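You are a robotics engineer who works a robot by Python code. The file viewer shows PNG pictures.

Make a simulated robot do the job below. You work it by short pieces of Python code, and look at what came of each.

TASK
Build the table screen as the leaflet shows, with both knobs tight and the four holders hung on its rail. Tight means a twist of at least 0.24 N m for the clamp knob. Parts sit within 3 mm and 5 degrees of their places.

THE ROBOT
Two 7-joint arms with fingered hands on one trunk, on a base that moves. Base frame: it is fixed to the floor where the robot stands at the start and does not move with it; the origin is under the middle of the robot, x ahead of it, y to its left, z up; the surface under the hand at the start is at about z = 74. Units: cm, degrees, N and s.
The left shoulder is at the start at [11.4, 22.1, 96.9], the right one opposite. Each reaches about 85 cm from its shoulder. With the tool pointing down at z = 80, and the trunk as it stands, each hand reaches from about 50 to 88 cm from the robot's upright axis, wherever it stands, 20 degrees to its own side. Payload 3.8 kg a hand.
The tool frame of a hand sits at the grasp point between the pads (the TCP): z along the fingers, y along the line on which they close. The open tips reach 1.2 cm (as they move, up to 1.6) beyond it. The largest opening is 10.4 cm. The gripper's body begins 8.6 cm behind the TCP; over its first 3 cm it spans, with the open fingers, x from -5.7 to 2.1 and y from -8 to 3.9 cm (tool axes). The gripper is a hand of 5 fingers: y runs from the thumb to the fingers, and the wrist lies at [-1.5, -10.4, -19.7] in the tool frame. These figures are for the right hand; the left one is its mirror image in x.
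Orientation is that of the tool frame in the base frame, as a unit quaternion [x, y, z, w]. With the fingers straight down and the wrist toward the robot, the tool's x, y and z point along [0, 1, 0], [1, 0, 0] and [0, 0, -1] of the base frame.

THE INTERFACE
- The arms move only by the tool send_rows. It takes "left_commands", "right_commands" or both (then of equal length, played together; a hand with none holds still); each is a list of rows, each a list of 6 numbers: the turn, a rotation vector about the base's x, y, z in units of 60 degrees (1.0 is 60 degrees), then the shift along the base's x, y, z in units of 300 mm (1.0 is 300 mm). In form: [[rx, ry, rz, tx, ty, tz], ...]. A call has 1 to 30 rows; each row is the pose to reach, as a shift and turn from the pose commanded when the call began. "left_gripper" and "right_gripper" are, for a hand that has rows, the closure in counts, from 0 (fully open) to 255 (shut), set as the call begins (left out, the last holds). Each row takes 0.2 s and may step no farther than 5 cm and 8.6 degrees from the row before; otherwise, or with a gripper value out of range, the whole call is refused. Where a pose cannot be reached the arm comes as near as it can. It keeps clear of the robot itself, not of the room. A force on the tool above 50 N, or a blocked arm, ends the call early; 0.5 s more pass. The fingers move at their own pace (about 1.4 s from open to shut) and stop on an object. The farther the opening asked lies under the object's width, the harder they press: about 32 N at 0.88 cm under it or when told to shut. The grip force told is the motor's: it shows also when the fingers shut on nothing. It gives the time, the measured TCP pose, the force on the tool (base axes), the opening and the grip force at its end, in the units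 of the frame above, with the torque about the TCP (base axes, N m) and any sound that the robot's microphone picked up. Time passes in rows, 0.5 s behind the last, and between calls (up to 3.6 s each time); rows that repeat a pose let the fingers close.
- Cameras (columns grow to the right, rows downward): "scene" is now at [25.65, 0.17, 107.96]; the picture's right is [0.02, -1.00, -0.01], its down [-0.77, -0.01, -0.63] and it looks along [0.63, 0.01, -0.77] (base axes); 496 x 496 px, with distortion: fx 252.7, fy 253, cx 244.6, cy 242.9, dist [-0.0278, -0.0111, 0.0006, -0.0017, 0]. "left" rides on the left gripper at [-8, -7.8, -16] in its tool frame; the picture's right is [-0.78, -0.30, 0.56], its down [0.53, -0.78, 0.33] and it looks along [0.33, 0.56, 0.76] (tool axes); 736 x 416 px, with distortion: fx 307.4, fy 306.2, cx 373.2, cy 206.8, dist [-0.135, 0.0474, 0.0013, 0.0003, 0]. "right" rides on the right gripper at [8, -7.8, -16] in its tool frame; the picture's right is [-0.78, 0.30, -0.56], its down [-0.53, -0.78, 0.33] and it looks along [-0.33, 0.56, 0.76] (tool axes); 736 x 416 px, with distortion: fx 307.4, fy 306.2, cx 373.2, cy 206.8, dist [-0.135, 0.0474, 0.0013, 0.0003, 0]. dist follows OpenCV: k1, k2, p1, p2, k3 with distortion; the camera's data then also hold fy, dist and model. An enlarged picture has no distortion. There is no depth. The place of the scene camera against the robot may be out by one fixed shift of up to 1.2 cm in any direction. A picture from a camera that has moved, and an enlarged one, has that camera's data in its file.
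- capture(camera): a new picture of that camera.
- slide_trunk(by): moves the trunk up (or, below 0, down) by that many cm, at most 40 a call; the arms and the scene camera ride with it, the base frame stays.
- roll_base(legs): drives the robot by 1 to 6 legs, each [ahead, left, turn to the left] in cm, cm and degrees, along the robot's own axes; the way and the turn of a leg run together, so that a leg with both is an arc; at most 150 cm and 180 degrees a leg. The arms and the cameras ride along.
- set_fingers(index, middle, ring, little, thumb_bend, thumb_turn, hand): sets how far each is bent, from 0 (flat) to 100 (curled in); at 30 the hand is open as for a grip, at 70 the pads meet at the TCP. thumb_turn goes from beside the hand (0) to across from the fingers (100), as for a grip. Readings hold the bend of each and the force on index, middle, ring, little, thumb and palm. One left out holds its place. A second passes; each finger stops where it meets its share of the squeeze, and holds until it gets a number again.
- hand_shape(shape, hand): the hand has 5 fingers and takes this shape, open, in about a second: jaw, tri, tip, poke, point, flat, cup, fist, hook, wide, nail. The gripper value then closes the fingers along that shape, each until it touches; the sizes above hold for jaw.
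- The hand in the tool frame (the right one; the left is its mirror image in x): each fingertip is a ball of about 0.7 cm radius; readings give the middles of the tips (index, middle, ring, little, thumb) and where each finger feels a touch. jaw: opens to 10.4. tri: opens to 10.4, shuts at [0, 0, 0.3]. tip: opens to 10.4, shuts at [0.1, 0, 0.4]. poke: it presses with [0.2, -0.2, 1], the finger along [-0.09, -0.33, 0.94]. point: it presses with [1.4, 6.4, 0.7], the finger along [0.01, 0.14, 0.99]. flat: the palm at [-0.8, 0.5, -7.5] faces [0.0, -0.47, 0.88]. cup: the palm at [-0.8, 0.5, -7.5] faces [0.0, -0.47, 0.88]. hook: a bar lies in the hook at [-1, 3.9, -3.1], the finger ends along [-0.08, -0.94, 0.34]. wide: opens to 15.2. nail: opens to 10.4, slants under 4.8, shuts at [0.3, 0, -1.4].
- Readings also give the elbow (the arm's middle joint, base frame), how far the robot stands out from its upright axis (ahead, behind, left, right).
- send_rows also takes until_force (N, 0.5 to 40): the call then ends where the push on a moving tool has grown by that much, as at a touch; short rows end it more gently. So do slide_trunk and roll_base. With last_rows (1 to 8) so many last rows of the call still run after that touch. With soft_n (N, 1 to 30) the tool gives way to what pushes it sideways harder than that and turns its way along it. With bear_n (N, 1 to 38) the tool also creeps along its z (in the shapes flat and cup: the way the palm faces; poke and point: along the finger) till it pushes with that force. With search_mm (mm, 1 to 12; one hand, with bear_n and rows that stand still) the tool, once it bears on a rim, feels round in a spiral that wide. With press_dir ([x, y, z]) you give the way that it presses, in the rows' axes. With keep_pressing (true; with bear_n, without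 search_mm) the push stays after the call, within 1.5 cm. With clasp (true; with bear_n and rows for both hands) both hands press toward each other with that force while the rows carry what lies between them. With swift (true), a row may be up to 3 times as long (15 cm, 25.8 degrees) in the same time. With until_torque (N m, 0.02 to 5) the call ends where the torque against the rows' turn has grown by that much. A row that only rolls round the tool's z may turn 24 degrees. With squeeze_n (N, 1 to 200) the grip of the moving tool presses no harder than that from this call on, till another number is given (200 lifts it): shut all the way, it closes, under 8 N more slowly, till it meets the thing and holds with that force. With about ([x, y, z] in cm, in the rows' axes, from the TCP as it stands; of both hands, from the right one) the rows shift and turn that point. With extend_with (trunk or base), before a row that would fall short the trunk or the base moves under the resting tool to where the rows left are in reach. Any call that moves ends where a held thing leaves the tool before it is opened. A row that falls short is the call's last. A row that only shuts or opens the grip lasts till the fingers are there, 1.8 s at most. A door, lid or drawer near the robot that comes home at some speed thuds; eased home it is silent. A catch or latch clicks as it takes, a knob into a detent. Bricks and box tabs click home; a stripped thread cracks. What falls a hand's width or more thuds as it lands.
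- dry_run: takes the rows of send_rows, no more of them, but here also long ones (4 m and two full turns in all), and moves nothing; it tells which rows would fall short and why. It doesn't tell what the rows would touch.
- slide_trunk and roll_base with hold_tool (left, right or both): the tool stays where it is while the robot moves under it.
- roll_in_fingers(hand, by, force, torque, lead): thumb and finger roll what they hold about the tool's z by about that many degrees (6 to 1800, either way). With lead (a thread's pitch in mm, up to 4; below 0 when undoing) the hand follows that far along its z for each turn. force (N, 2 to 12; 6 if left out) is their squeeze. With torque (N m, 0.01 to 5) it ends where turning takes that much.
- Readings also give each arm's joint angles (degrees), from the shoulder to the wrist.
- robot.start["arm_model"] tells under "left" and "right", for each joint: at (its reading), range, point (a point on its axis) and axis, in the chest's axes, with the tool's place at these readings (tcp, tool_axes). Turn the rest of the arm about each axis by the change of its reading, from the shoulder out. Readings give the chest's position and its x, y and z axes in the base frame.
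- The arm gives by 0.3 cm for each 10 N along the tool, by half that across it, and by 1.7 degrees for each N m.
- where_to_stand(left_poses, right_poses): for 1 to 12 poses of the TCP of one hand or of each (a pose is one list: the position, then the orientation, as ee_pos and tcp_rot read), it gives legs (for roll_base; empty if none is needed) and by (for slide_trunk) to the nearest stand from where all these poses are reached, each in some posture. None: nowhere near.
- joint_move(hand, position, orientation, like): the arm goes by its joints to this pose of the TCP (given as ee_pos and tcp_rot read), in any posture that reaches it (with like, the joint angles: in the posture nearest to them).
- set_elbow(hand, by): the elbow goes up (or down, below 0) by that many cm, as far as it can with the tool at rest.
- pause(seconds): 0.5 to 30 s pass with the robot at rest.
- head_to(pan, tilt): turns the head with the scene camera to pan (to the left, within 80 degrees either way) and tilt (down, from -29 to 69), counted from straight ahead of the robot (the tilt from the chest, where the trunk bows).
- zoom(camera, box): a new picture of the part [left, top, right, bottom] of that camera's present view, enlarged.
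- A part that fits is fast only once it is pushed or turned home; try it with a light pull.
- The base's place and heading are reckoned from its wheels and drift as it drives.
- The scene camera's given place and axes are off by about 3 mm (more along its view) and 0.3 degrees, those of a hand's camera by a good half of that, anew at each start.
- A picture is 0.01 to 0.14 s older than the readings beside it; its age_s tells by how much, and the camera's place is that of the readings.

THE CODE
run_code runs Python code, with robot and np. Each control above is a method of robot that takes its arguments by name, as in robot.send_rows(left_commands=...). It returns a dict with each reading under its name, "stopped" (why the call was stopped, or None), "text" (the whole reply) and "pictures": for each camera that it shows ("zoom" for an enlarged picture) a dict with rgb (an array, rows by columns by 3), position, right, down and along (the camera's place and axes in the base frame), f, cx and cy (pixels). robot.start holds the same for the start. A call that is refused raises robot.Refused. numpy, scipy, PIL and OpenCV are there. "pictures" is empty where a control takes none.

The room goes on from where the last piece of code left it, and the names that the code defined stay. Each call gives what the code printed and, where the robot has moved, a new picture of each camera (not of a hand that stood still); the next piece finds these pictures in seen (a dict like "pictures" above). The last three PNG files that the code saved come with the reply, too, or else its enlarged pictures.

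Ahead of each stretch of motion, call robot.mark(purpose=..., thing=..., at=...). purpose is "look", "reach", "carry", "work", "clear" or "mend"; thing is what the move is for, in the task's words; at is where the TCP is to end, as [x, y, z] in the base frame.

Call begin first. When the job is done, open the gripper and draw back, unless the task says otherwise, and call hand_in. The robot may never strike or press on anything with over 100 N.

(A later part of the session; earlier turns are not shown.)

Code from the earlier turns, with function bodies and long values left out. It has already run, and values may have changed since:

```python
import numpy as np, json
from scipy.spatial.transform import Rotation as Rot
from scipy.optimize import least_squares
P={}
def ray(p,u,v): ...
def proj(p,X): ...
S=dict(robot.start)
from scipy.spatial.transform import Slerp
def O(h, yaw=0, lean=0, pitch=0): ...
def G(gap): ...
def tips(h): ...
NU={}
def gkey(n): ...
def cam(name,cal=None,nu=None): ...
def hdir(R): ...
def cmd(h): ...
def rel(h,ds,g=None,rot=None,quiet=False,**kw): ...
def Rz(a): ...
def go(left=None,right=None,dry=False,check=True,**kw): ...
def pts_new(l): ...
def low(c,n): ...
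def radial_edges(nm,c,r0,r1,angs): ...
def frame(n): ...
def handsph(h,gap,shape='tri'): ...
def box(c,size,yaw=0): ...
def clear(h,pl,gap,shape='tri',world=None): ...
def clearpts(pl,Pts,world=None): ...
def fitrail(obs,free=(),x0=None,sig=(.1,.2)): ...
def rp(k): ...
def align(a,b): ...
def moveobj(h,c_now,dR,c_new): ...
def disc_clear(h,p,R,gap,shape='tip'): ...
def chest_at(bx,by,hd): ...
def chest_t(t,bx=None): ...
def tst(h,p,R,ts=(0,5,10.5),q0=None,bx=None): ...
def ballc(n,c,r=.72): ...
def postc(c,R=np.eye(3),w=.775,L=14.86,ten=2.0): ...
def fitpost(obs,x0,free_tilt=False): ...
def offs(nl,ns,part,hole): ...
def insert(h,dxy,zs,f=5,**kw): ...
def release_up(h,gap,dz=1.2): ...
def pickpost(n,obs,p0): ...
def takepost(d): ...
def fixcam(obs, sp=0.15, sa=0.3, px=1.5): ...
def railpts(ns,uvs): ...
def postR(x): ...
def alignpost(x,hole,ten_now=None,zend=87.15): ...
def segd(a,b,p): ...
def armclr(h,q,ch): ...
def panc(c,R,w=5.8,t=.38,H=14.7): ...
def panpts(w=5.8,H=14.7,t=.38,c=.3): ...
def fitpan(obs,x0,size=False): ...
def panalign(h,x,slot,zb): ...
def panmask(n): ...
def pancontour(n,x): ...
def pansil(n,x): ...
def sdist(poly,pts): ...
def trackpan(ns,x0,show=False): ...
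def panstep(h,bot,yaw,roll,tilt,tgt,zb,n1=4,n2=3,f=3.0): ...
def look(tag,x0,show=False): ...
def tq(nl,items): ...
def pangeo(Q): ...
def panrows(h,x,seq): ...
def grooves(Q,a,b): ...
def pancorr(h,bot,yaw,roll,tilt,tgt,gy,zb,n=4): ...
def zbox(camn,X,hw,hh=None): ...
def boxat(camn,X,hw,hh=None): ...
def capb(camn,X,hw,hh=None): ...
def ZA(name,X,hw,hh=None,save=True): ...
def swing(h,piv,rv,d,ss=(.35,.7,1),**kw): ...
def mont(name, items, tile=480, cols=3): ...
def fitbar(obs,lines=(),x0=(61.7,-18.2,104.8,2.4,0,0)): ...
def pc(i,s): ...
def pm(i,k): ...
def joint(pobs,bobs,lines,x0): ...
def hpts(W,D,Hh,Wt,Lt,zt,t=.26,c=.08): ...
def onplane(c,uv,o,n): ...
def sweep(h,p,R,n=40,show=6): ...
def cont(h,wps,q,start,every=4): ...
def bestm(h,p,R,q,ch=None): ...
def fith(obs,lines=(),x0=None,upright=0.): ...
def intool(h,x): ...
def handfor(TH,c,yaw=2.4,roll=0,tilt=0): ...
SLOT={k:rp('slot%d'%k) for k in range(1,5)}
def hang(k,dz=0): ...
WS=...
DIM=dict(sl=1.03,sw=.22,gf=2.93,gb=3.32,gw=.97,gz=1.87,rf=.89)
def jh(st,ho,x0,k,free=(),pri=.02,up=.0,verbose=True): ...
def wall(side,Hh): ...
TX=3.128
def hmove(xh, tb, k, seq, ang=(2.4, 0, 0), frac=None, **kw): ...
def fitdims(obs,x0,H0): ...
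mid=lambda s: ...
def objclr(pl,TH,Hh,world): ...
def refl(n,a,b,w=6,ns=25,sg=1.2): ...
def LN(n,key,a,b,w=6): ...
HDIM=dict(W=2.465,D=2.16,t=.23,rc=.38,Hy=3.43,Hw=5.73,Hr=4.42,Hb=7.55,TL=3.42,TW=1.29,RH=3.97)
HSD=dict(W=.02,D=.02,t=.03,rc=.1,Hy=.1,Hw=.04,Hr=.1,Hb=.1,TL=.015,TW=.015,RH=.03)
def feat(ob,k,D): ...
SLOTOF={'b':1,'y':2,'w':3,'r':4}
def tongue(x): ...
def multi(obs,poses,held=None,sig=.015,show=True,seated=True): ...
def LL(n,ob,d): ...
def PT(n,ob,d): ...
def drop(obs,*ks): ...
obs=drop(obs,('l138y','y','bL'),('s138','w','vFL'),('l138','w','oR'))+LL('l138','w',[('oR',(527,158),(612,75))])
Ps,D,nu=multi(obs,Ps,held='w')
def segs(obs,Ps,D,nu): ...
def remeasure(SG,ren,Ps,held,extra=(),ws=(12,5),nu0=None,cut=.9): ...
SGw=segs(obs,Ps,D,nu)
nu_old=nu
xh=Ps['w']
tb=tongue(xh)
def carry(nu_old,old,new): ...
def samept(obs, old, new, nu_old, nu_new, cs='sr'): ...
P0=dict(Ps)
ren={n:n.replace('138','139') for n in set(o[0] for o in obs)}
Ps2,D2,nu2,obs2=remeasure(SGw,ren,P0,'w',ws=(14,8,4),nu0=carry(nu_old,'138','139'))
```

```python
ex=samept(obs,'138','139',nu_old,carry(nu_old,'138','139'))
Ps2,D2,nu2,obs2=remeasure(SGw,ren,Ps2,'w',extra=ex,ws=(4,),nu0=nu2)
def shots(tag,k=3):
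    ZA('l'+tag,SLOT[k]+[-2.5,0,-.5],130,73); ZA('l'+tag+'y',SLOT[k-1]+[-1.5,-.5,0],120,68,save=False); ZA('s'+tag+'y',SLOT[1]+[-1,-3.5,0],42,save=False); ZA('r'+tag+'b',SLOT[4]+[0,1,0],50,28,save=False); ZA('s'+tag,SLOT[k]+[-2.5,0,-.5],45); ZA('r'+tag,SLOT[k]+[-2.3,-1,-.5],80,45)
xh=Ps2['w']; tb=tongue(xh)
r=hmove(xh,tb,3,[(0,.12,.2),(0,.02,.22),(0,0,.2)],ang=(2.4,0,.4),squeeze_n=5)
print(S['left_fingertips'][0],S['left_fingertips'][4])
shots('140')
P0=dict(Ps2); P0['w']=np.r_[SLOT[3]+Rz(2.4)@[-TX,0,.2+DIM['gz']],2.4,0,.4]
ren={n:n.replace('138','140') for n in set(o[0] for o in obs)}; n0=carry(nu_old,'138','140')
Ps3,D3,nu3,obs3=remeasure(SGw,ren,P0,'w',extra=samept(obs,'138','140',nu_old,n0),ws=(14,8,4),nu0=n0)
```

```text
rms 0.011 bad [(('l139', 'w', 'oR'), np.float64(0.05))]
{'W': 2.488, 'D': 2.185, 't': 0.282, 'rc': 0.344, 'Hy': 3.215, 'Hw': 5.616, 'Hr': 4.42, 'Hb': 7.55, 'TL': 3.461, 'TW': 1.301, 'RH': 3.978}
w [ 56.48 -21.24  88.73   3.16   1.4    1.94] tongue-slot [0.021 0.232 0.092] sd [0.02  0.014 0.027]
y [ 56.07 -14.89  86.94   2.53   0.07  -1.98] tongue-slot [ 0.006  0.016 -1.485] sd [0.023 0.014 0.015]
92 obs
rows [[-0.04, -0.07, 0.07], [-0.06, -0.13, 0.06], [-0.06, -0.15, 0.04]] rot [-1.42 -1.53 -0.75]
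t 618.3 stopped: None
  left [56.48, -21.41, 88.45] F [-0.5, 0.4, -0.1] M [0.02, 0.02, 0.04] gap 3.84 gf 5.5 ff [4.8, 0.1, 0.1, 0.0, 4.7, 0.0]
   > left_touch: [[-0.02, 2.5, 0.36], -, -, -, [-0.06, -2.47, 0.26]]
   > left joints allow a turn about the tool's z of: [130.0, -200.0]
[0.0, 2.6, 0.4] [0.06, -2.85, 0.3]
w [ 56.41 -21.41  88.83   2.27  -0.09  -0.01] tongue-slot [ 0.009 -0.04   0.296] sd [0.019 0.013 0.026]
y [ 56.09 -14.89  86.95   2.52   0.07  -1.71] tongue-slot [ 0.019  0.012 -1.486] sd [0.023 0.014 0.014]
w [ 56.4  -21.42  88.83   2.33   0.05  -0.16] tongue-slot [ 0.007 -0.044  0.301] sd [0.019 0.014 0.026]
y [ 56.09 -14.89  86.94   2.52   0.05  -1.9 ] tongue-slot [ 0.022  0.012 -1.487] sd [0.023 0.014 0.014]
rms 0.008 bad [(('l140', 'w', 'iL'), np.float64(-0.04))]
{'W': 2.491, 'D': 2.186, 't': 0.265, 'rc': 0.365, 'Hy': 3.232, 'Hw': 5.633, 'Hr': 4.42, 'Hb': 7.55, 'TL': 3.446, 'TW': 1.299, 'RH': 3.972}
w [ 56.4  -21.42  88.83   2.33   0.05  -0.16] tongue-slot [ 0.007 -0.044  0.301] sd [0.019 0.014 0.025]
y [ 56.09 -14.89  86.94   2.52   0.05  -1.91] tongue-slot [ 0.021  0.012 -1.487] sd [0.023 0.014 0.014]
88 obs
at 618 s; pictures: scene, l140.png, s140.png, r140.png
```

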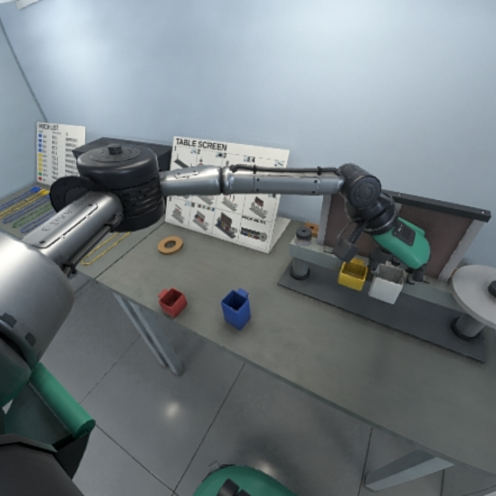

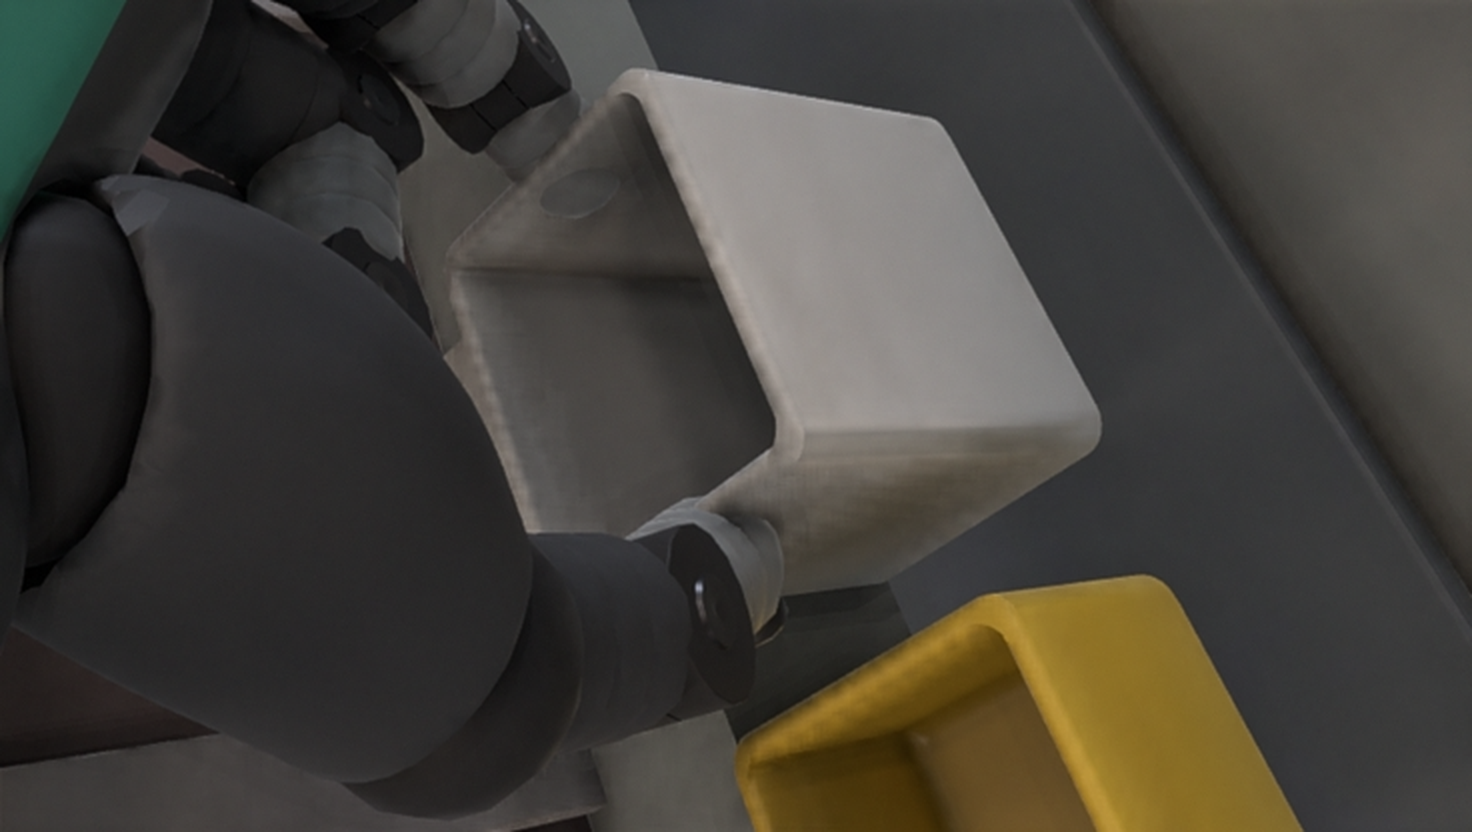

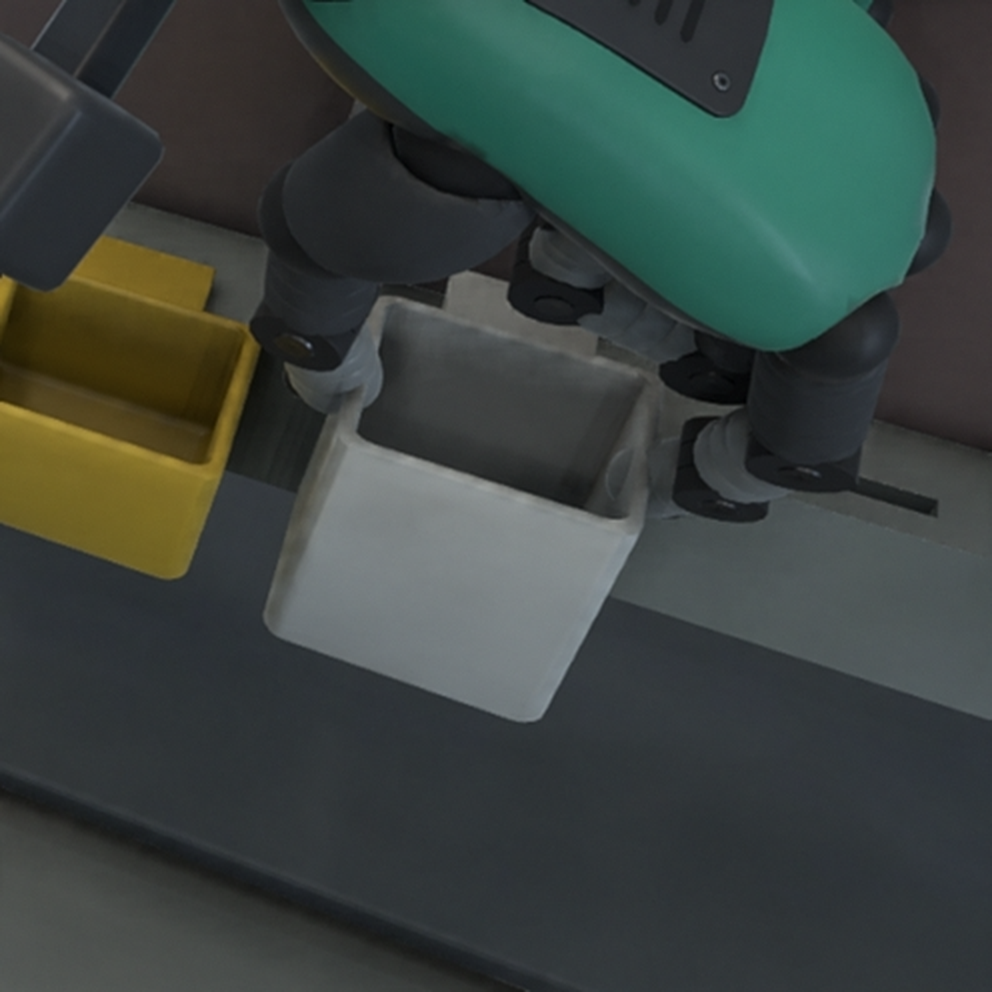

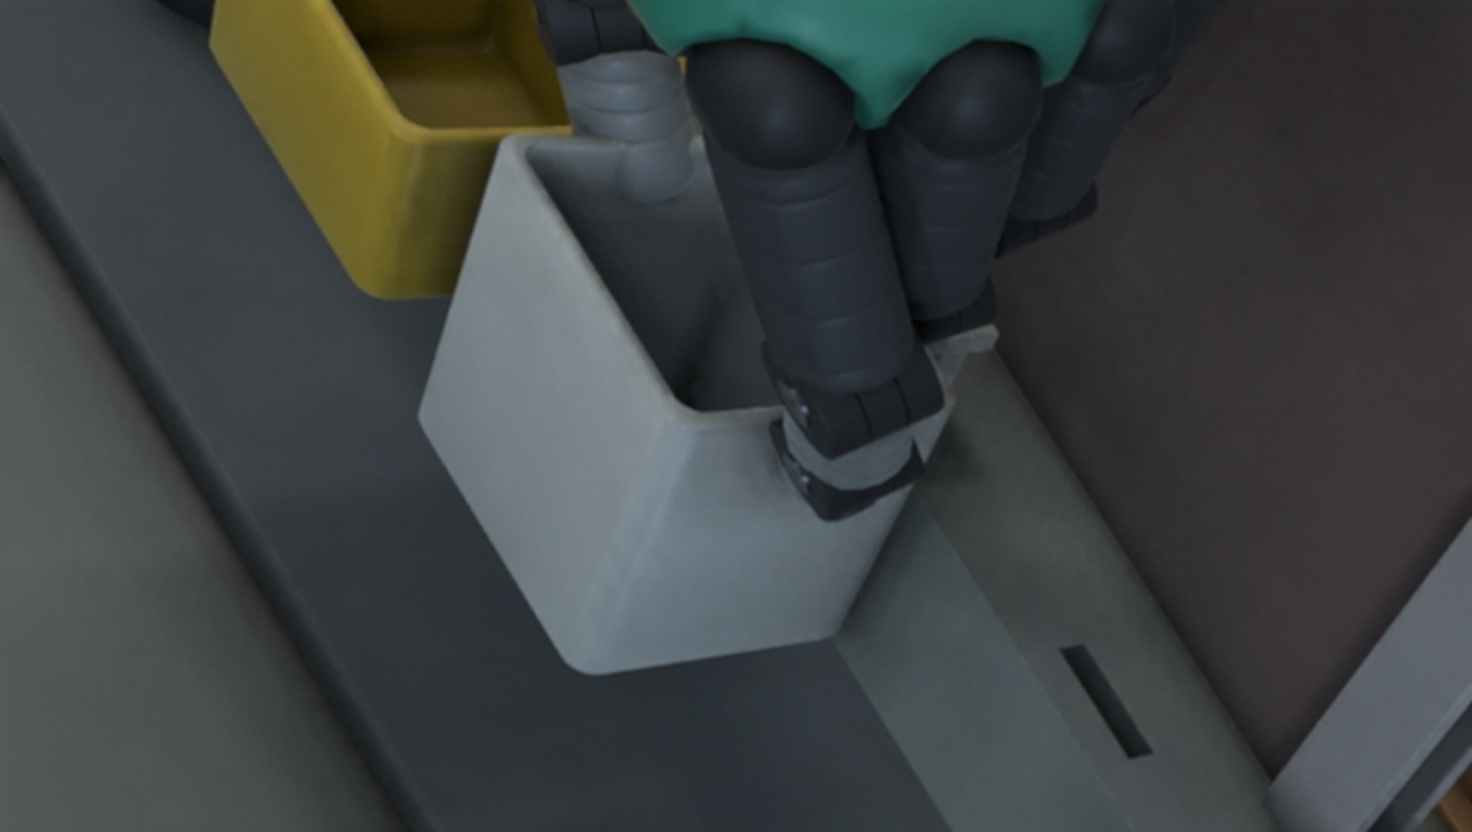

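```python
xh=Ps3['w']; tb=tongue(xh)
r=hmove(xh,tb,3,[(0,0,.17),(0,0,.02),(0,0,-.15),(0,0,-.42),(0,0,-.76)],ang=(2.4,0,0),until_force=2.5)
print(S['left_fingertips'][0],S['left_fingertips'][4])
shots('141')
P0=dict(Ps3); P0['w']=np.r_[SLOT[3]+Rz(2.4)@[-TX,0,(-.76 if not r['stopped'] else 0)+DIM['gz']],2.4,0,0]
ren={n:n.replace('138','141') for n in set(o[0] for o in obs)}; n0=carry(nu_old,'138','141')
Ps4,D4,nu4,obs4=remeasure(SGw,ren,P0,'w',extra=samept(obs,'138','141',nu_old,n0),ws=(16,8,4),nu0=n0)
```

```text
rows [[-0.01, 0.04, -0.13], [-0.0, 0.04, -0.27], [-0.0, 0.04, -0.44], [-0.0, 0.04, -0.71], [-0.0, 0.04, -1.05]] rot [-0.05  0.16  0.07]
t 619.8 stopped: None
  left [56.35, -21.37, 87.62] F [-0.4, -0.3, -0.2] M [-0.02, 0.01, 0.02] gap 3.84 gf 4.9 ff [4.2, 0.1, 0.1, 0.0, 4.1, 0.0]
   > left_touch: [[-0.03, 2.54, 0.44], -, -, -, [-0.06, -2.49, 0.3]]
   > left joints allow a turn about the tool's z of: [130.0, -200.0]
[0.0, 2.6, 0.4] [0.06, -2.85, 0.3]
w [ 56.38 -21.41  87.82   2.09   0.5    0.2 ] tongue-slot [-0.026 -0.029 -0.727] sd [0.02  0.013 0.039]
y [ 56.09 -14.9   86.95   2.5    0.05  -1.75] tongue-slot [ 0.018  0.006 -1.484] sd [0.023 0.014 0.014]
w [ 56.38 -21.42  87.8    2.13   0.61   0.08] tongue-slot [-0.027 -0.033 -0.734] sd [0.02  0.013 0.03 ]
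y [ 56.08 -14.89  86.94   2.47   0.01  -1.99] tongue-slot [ 0.019  0.005 -1.484] sd [0.024 0.014 0.014]
rms 0.010 bad [(('s141', 'w', 'tL'), np.float64(0.04)), (('r141', 'w', 'oL'), np.float64(-0.05))]
{'W': 2.488, 'D': 2.186, 't': 0.285, 'rc': 0.349, 'Hy': 3.218, 'Hw': 5.595, 'Hr': 4.42, 'Hb': 7.55, 'TL': 3.453, 'TW': 1.294, 'RH': 3.978}
w [ 56.38 -21.42  87.78   2.04   0.57   0.21] tongue-slot [-0.03  -0.034 -0.769] sd [0.02  0.013 0.024]
y [ 56.07 -14.89  86.94   2.45   0.    -2.05] tongue-slot [ 0.009  0.005 -1.483] sd [0.025 0.014 0.014]
90 obs
at 620 s; pictures: scene, left, l141.png, s141.png, r141.png
```

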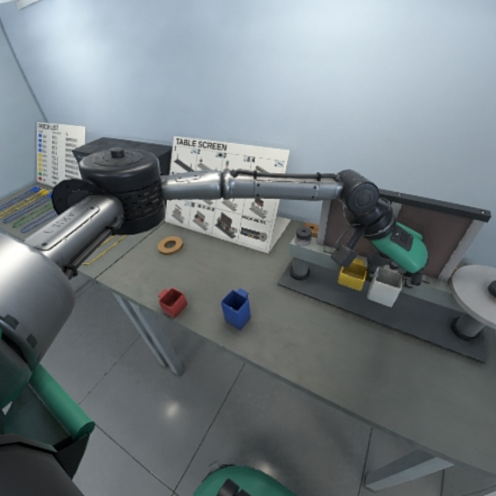

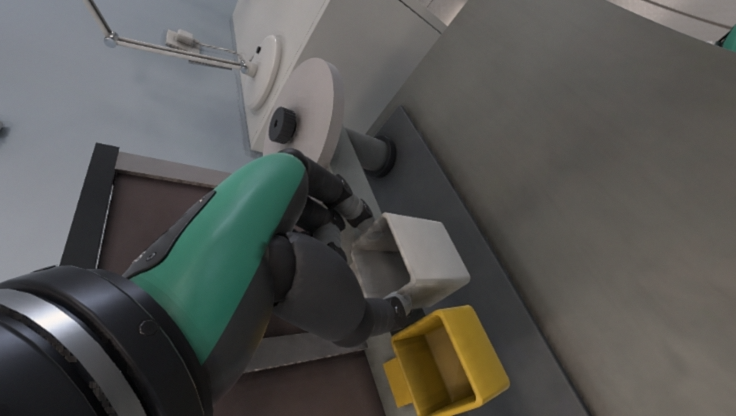

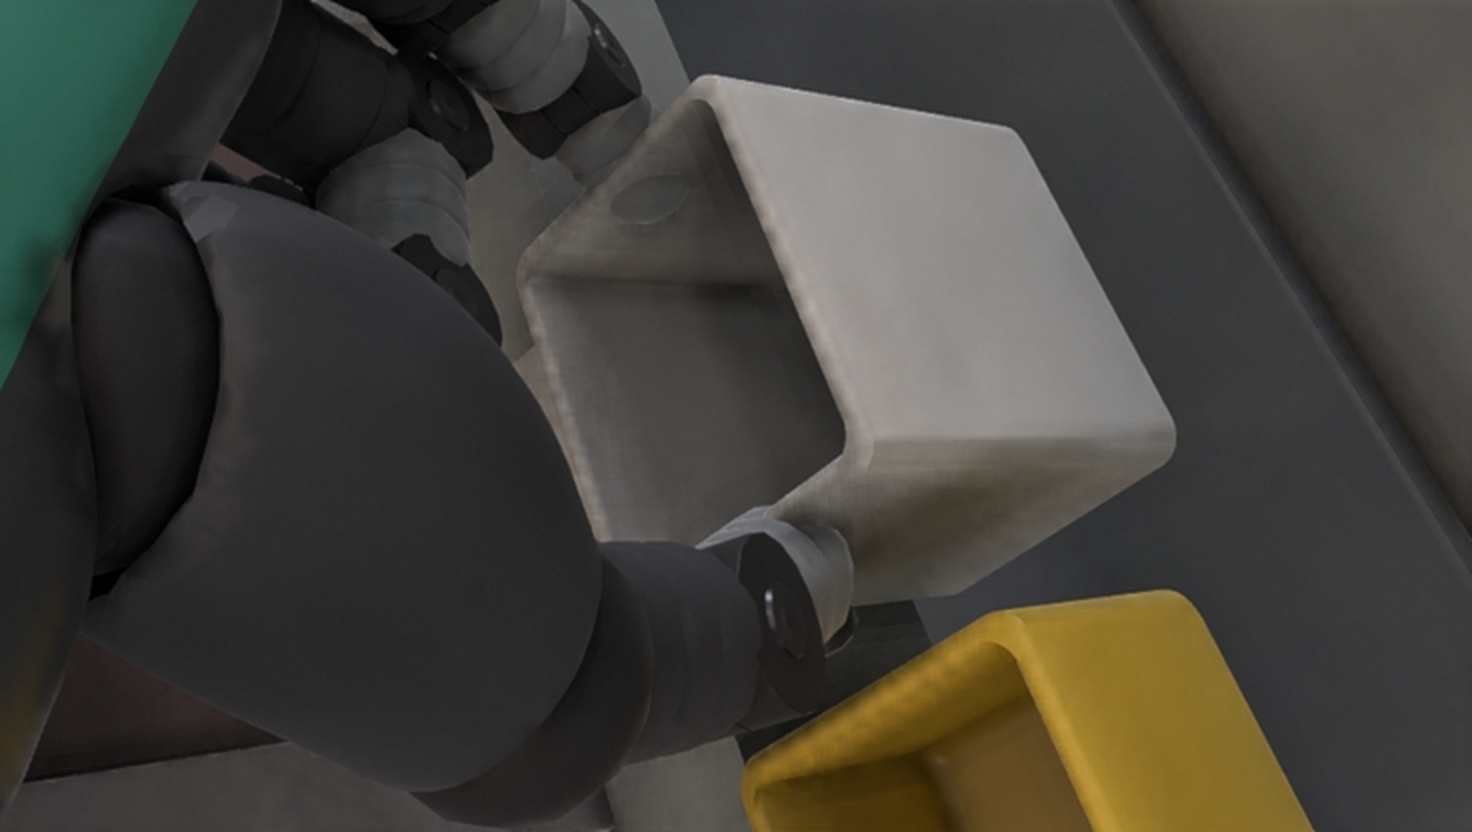

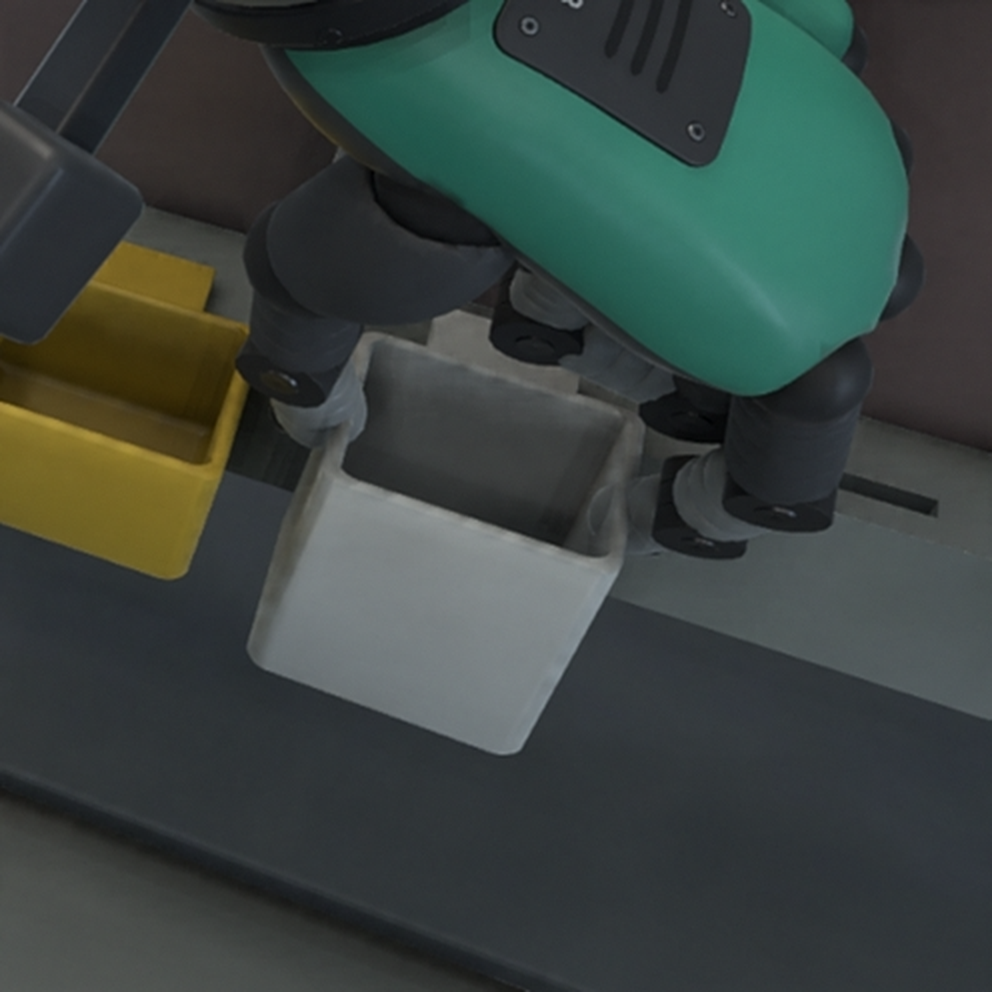

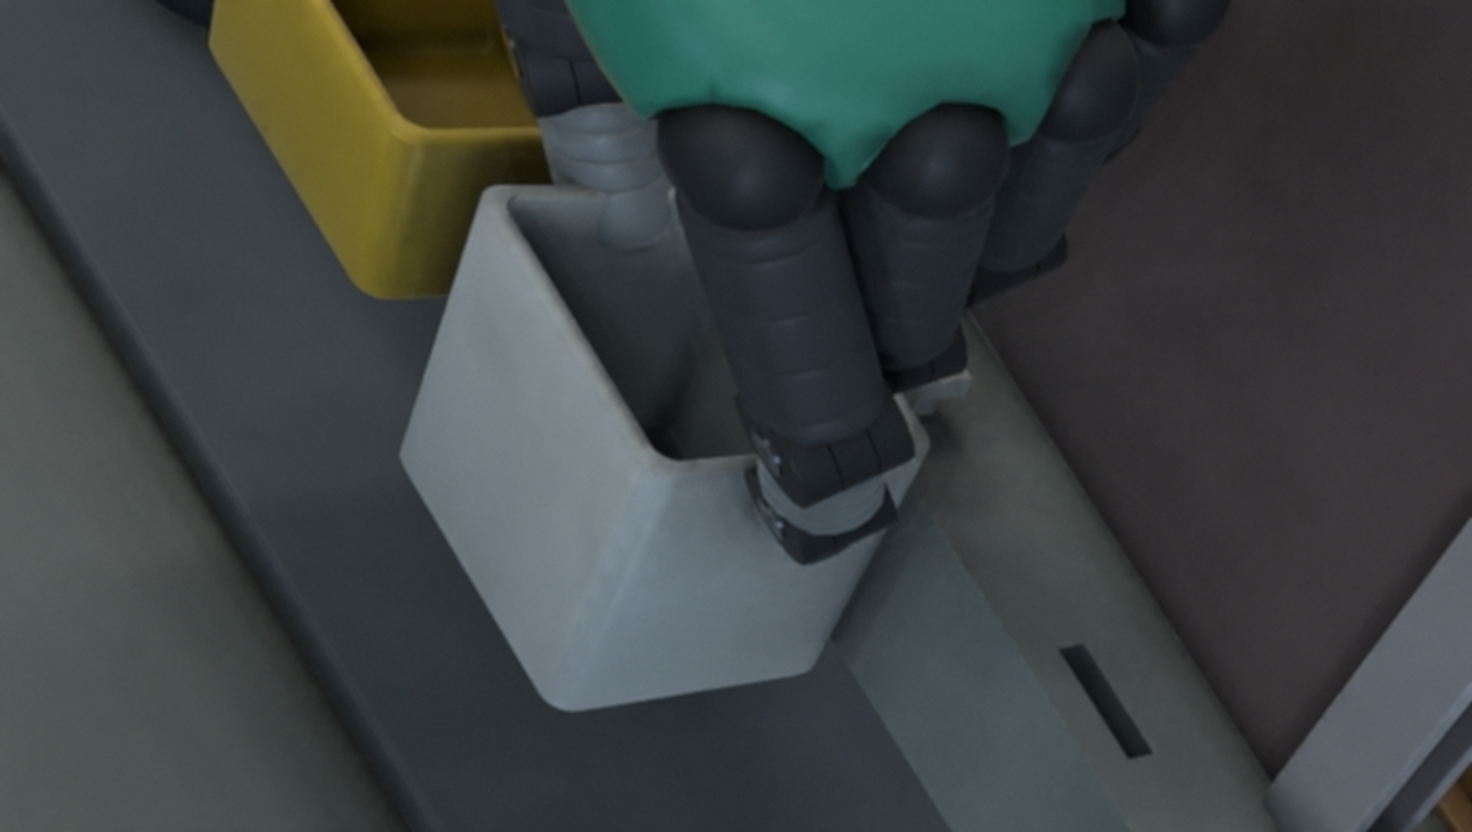

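```python
robot.mark(purpose='clear',thing='white holder',at=[55,-21,92])
r=rel('left',[[0,0,0]],g=G(5.25))
print(S['left_fingertips'][0],S['left_fingertips'][4])
shots('142')
P0=dict(Ps4); P0['w']=np.r_[hang(3)-[0,0,.07],2.4,0,-1]
ren={n:n.replace('138','142') for n in set(o[0] for o in obs)}; n0=carry(nu_old,'138','142')
Ps5,D5,nu5,obs5=remeasure(SGw,ren,P0,'w',extra=samept(obs,'138','142',nu_old,n0),ws=(16,8,4),nu0=n0)
```

```text
t 621.3 stopped: None
  left [56.37, -21.4, 87.62] F [0.4, -0.9, -0.4] M [0.0, -0.02, 0.02] gap 5.21 gf 0.0 ff [0.0, 0.0, 0.1, 0.0, 0.5, 0.1]
   > left_mean force: [-0.02, -0.04, -0.11]
   > left_touch: [-, -, -, -, [-0.34, -4.01, 0.61]]
   > right_mean force: [-0.03, 0.05, 0.1]
   > left joints allow a turn about the tool's z of: [130.0, -200.0]
[-0.01, 3.27, 0.43] [-0.01, -3.36, 0.34]
w [ 56.34 -21.38  86.97   2.48   0.08  -1.38] tongue-slot [-0.014  0.013 -1.488] sd [0.02  0.013 0.026]
y [ 56.07 -14.87  86.94   2.42   0.01  -1.93] tongue-slot [ 0.007  0.026 -1.486] sd [0.024 0.016 0.014]
w [ 56.35 -21.38  86.96   2.47   0.07  -1.35] tongue-slot [-0.01   0.014 -1.5  ] sd [0.02  0.013 0.024]
y [ 56.07 -14.87  86.94   2.47   0.04  -1.93] tongue-slot [ 0.004  0.034 -1.484] sd [0.024 0.015 0.014]
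rms 0.009 bad [(('l142', 'w', 'oR'), np.float64(0.05))]
{'W': 2.488, 'D': 2.185, 't': 0.272, 'rc': 0.347, 'Hy': 3.223, 'Hw': 5.611, 'Hr': 4.42, 'Hb': 7.55, 'TL': 3.455, 'TW': 1.295, 'RH': 3.98}
w [ 56.35 -21.38  86.96   2.47   0.07  -1.34] tongue-slot [-0.01   0.013 -1.5  ] sd [0.02  0.013 0.024]
y [ 56.07 -14.87  86.94   2.48   0.05  -1.91] tongue-slot [ 0.003  0.035 -1.484] sd [0.024 0.015 0.014]
92 obs
at 621 s; pictures: scene, left, l142.png, s142.png, r142.png
```

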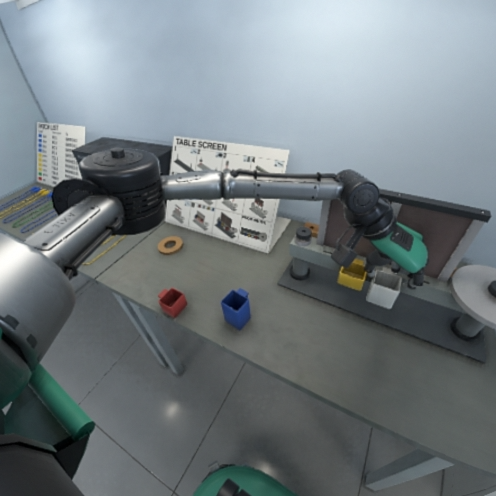

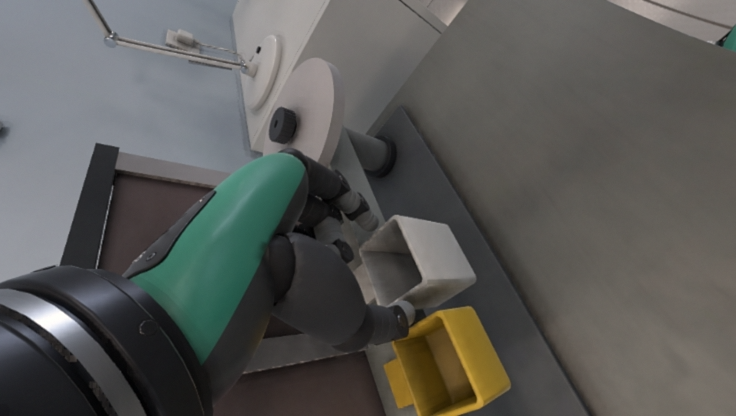

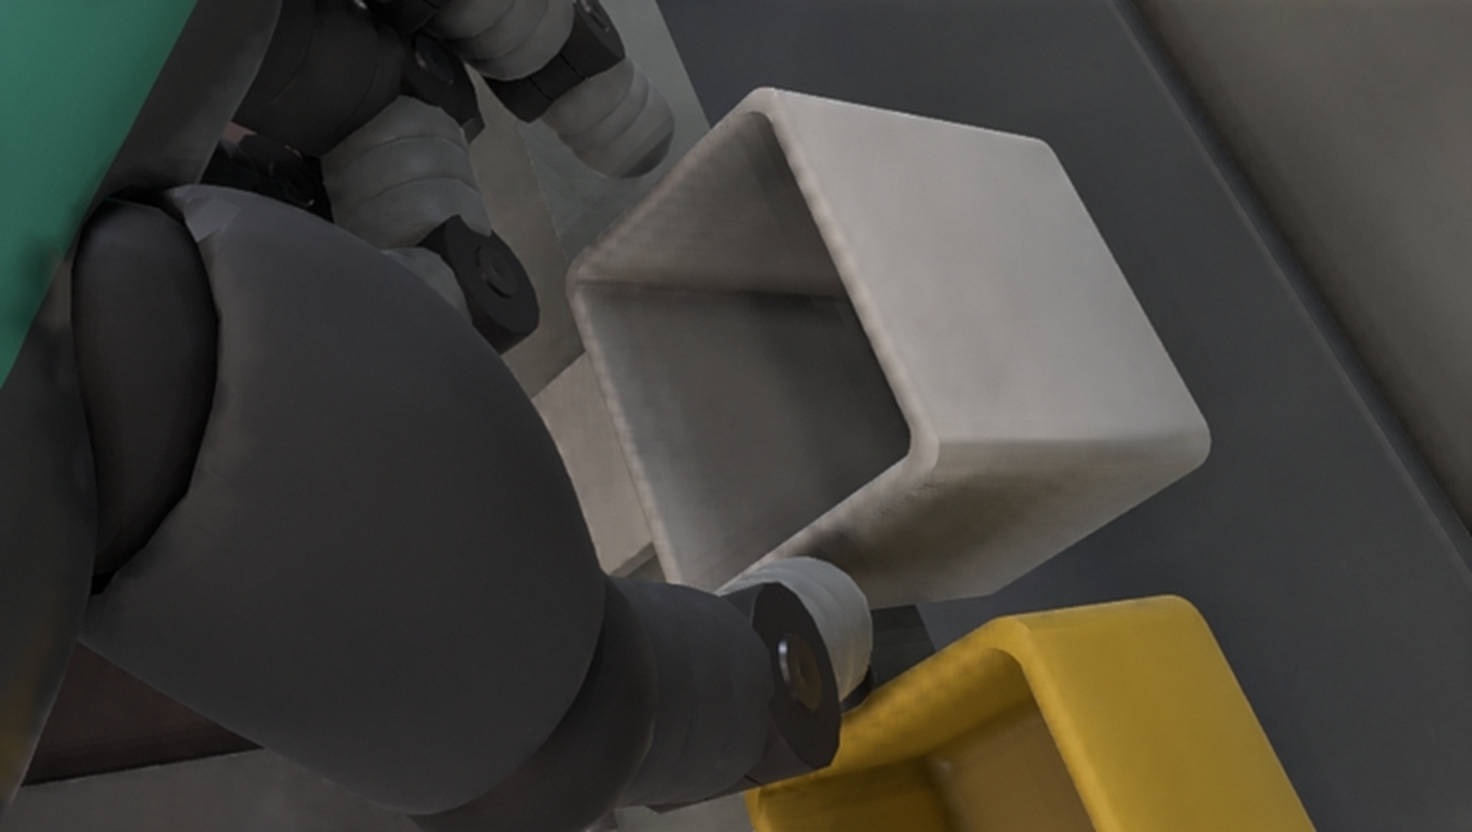

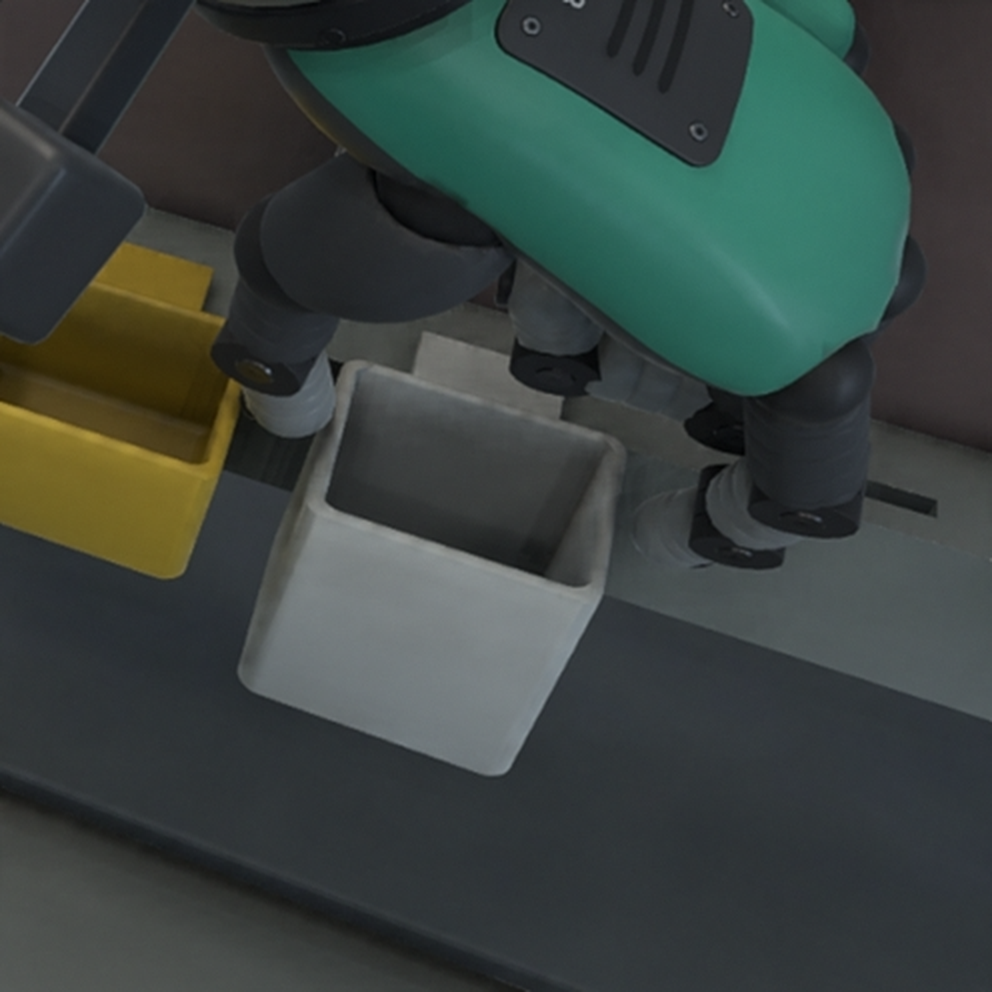

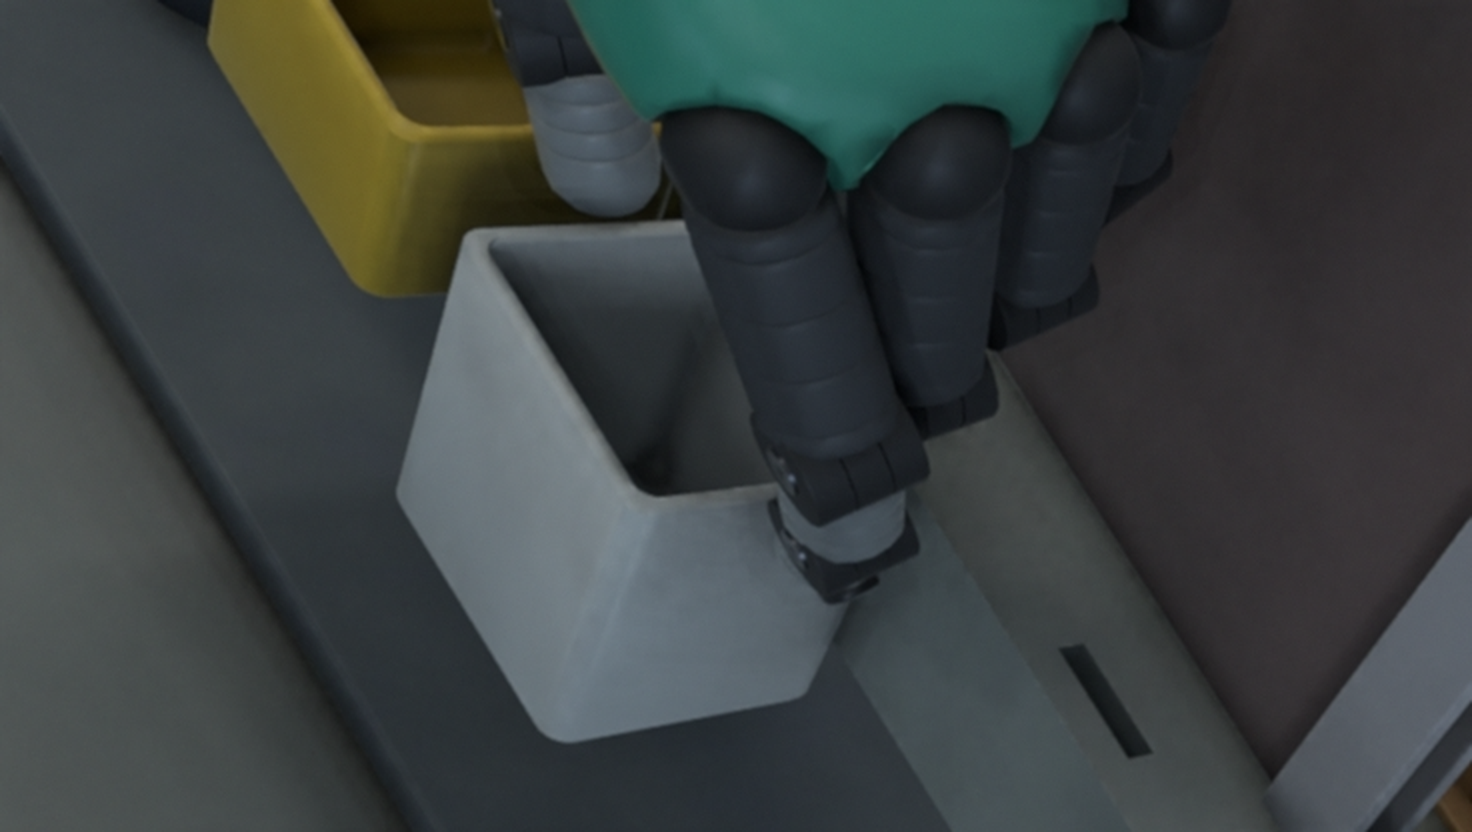

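```python
WS['w']=box(hang(3)+[0,0,-2.9],[4.4,5,5.7],2.4)
xr,res=fith([('l130r','tTR',(397,314)),('l130r','tTL',(591,621)),('s129r','tTR',(769,185)),('s129r','tTL',(660,290))],[('l130r','oR',(500,140)),('l130r','oR',(890,36)),('l130r','oF',(1000,80)),('l130r','oF',(1390,535)),('l130r','iB',(520,205)),('l130r','iB',(835,655)),('s129r','oR',(890,174)),('s129r','oR',(1045,255))],x0=[34.7,21.1,78.5,91.6,0,0],upright=.05); print(xr.round(2),res)
Rr_=O('left',xr[3]-90,-15,-4); pr=np.r_[xr[:2],78.1]+Rz(xr[3])@[.05,0,0]
p,R=cmd('left'); mid=lambda s:Slerp([0,1],Rot.from_matrix([R,Rr_]))(s).as_matrix()
wp=[(p+[0,-.08,1.0],R),(p+[-1.2,.3,3.2],R),((49,-8,92),mid(.3)),((40,13,88.5),mid(.85)),(pr+[.3,-.6,5.5],Rr_),(pr+[0,0,2.6],Rr_)]
pl=go(left=wp+[(pr,Rr_)],dry=True); print(clear('left',pl['left'][2:-2],5.2,'tip',WS))
robot.mark(purpose='reach',thing='red holder',at=list(pr))
r=go(left=wp)
print(tips('left')[[0,4]].round(2))
ZA('l143',pr+[0,0,-.5],130,73); ZA('s143',pr+[0,0,-.5],28); ZA('s143y',hang(3),45)
```

```text
[34.7  21.15 78.43 91.33  0.59  0.27] [-0.05 -0.03 -0.   -0.02 -0.01  0.   -0.06  0.07  0.04  0.    0.02 -0.
  0.03  0.02 -0.01 -0.01  0.03  0.01]
21 ['every row is in reach']
{'screen': (3.7, 13), 'w': (3.0, 8), 'r': (1.8, 8), 'y': (3.2, 4)}
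t 625.9 stopped: None
  left [34.7, 21.44, 80.76] F [0.1, -0.3, 0.6] M [-0.04, 0.01, -0.01] gap 5.31 gf 0.0 ff [0.0, 0.1, 0.0, 0.0, 0.0, 0.1]
   > left joints allow a turn about the tool's z of: [210.0, -120.0]
  err left [-0.003  0.237  0.06 ] 0.31 q [94.4, 108.8, -114.6, 132.4, 35.6, -49.1, 41.5]
[[37.93 21.67 80.11]
 [31.23 21.38 80.72]]
at 626 s; pictures: scene, left, l143.png, s143.png, s143y.png
```

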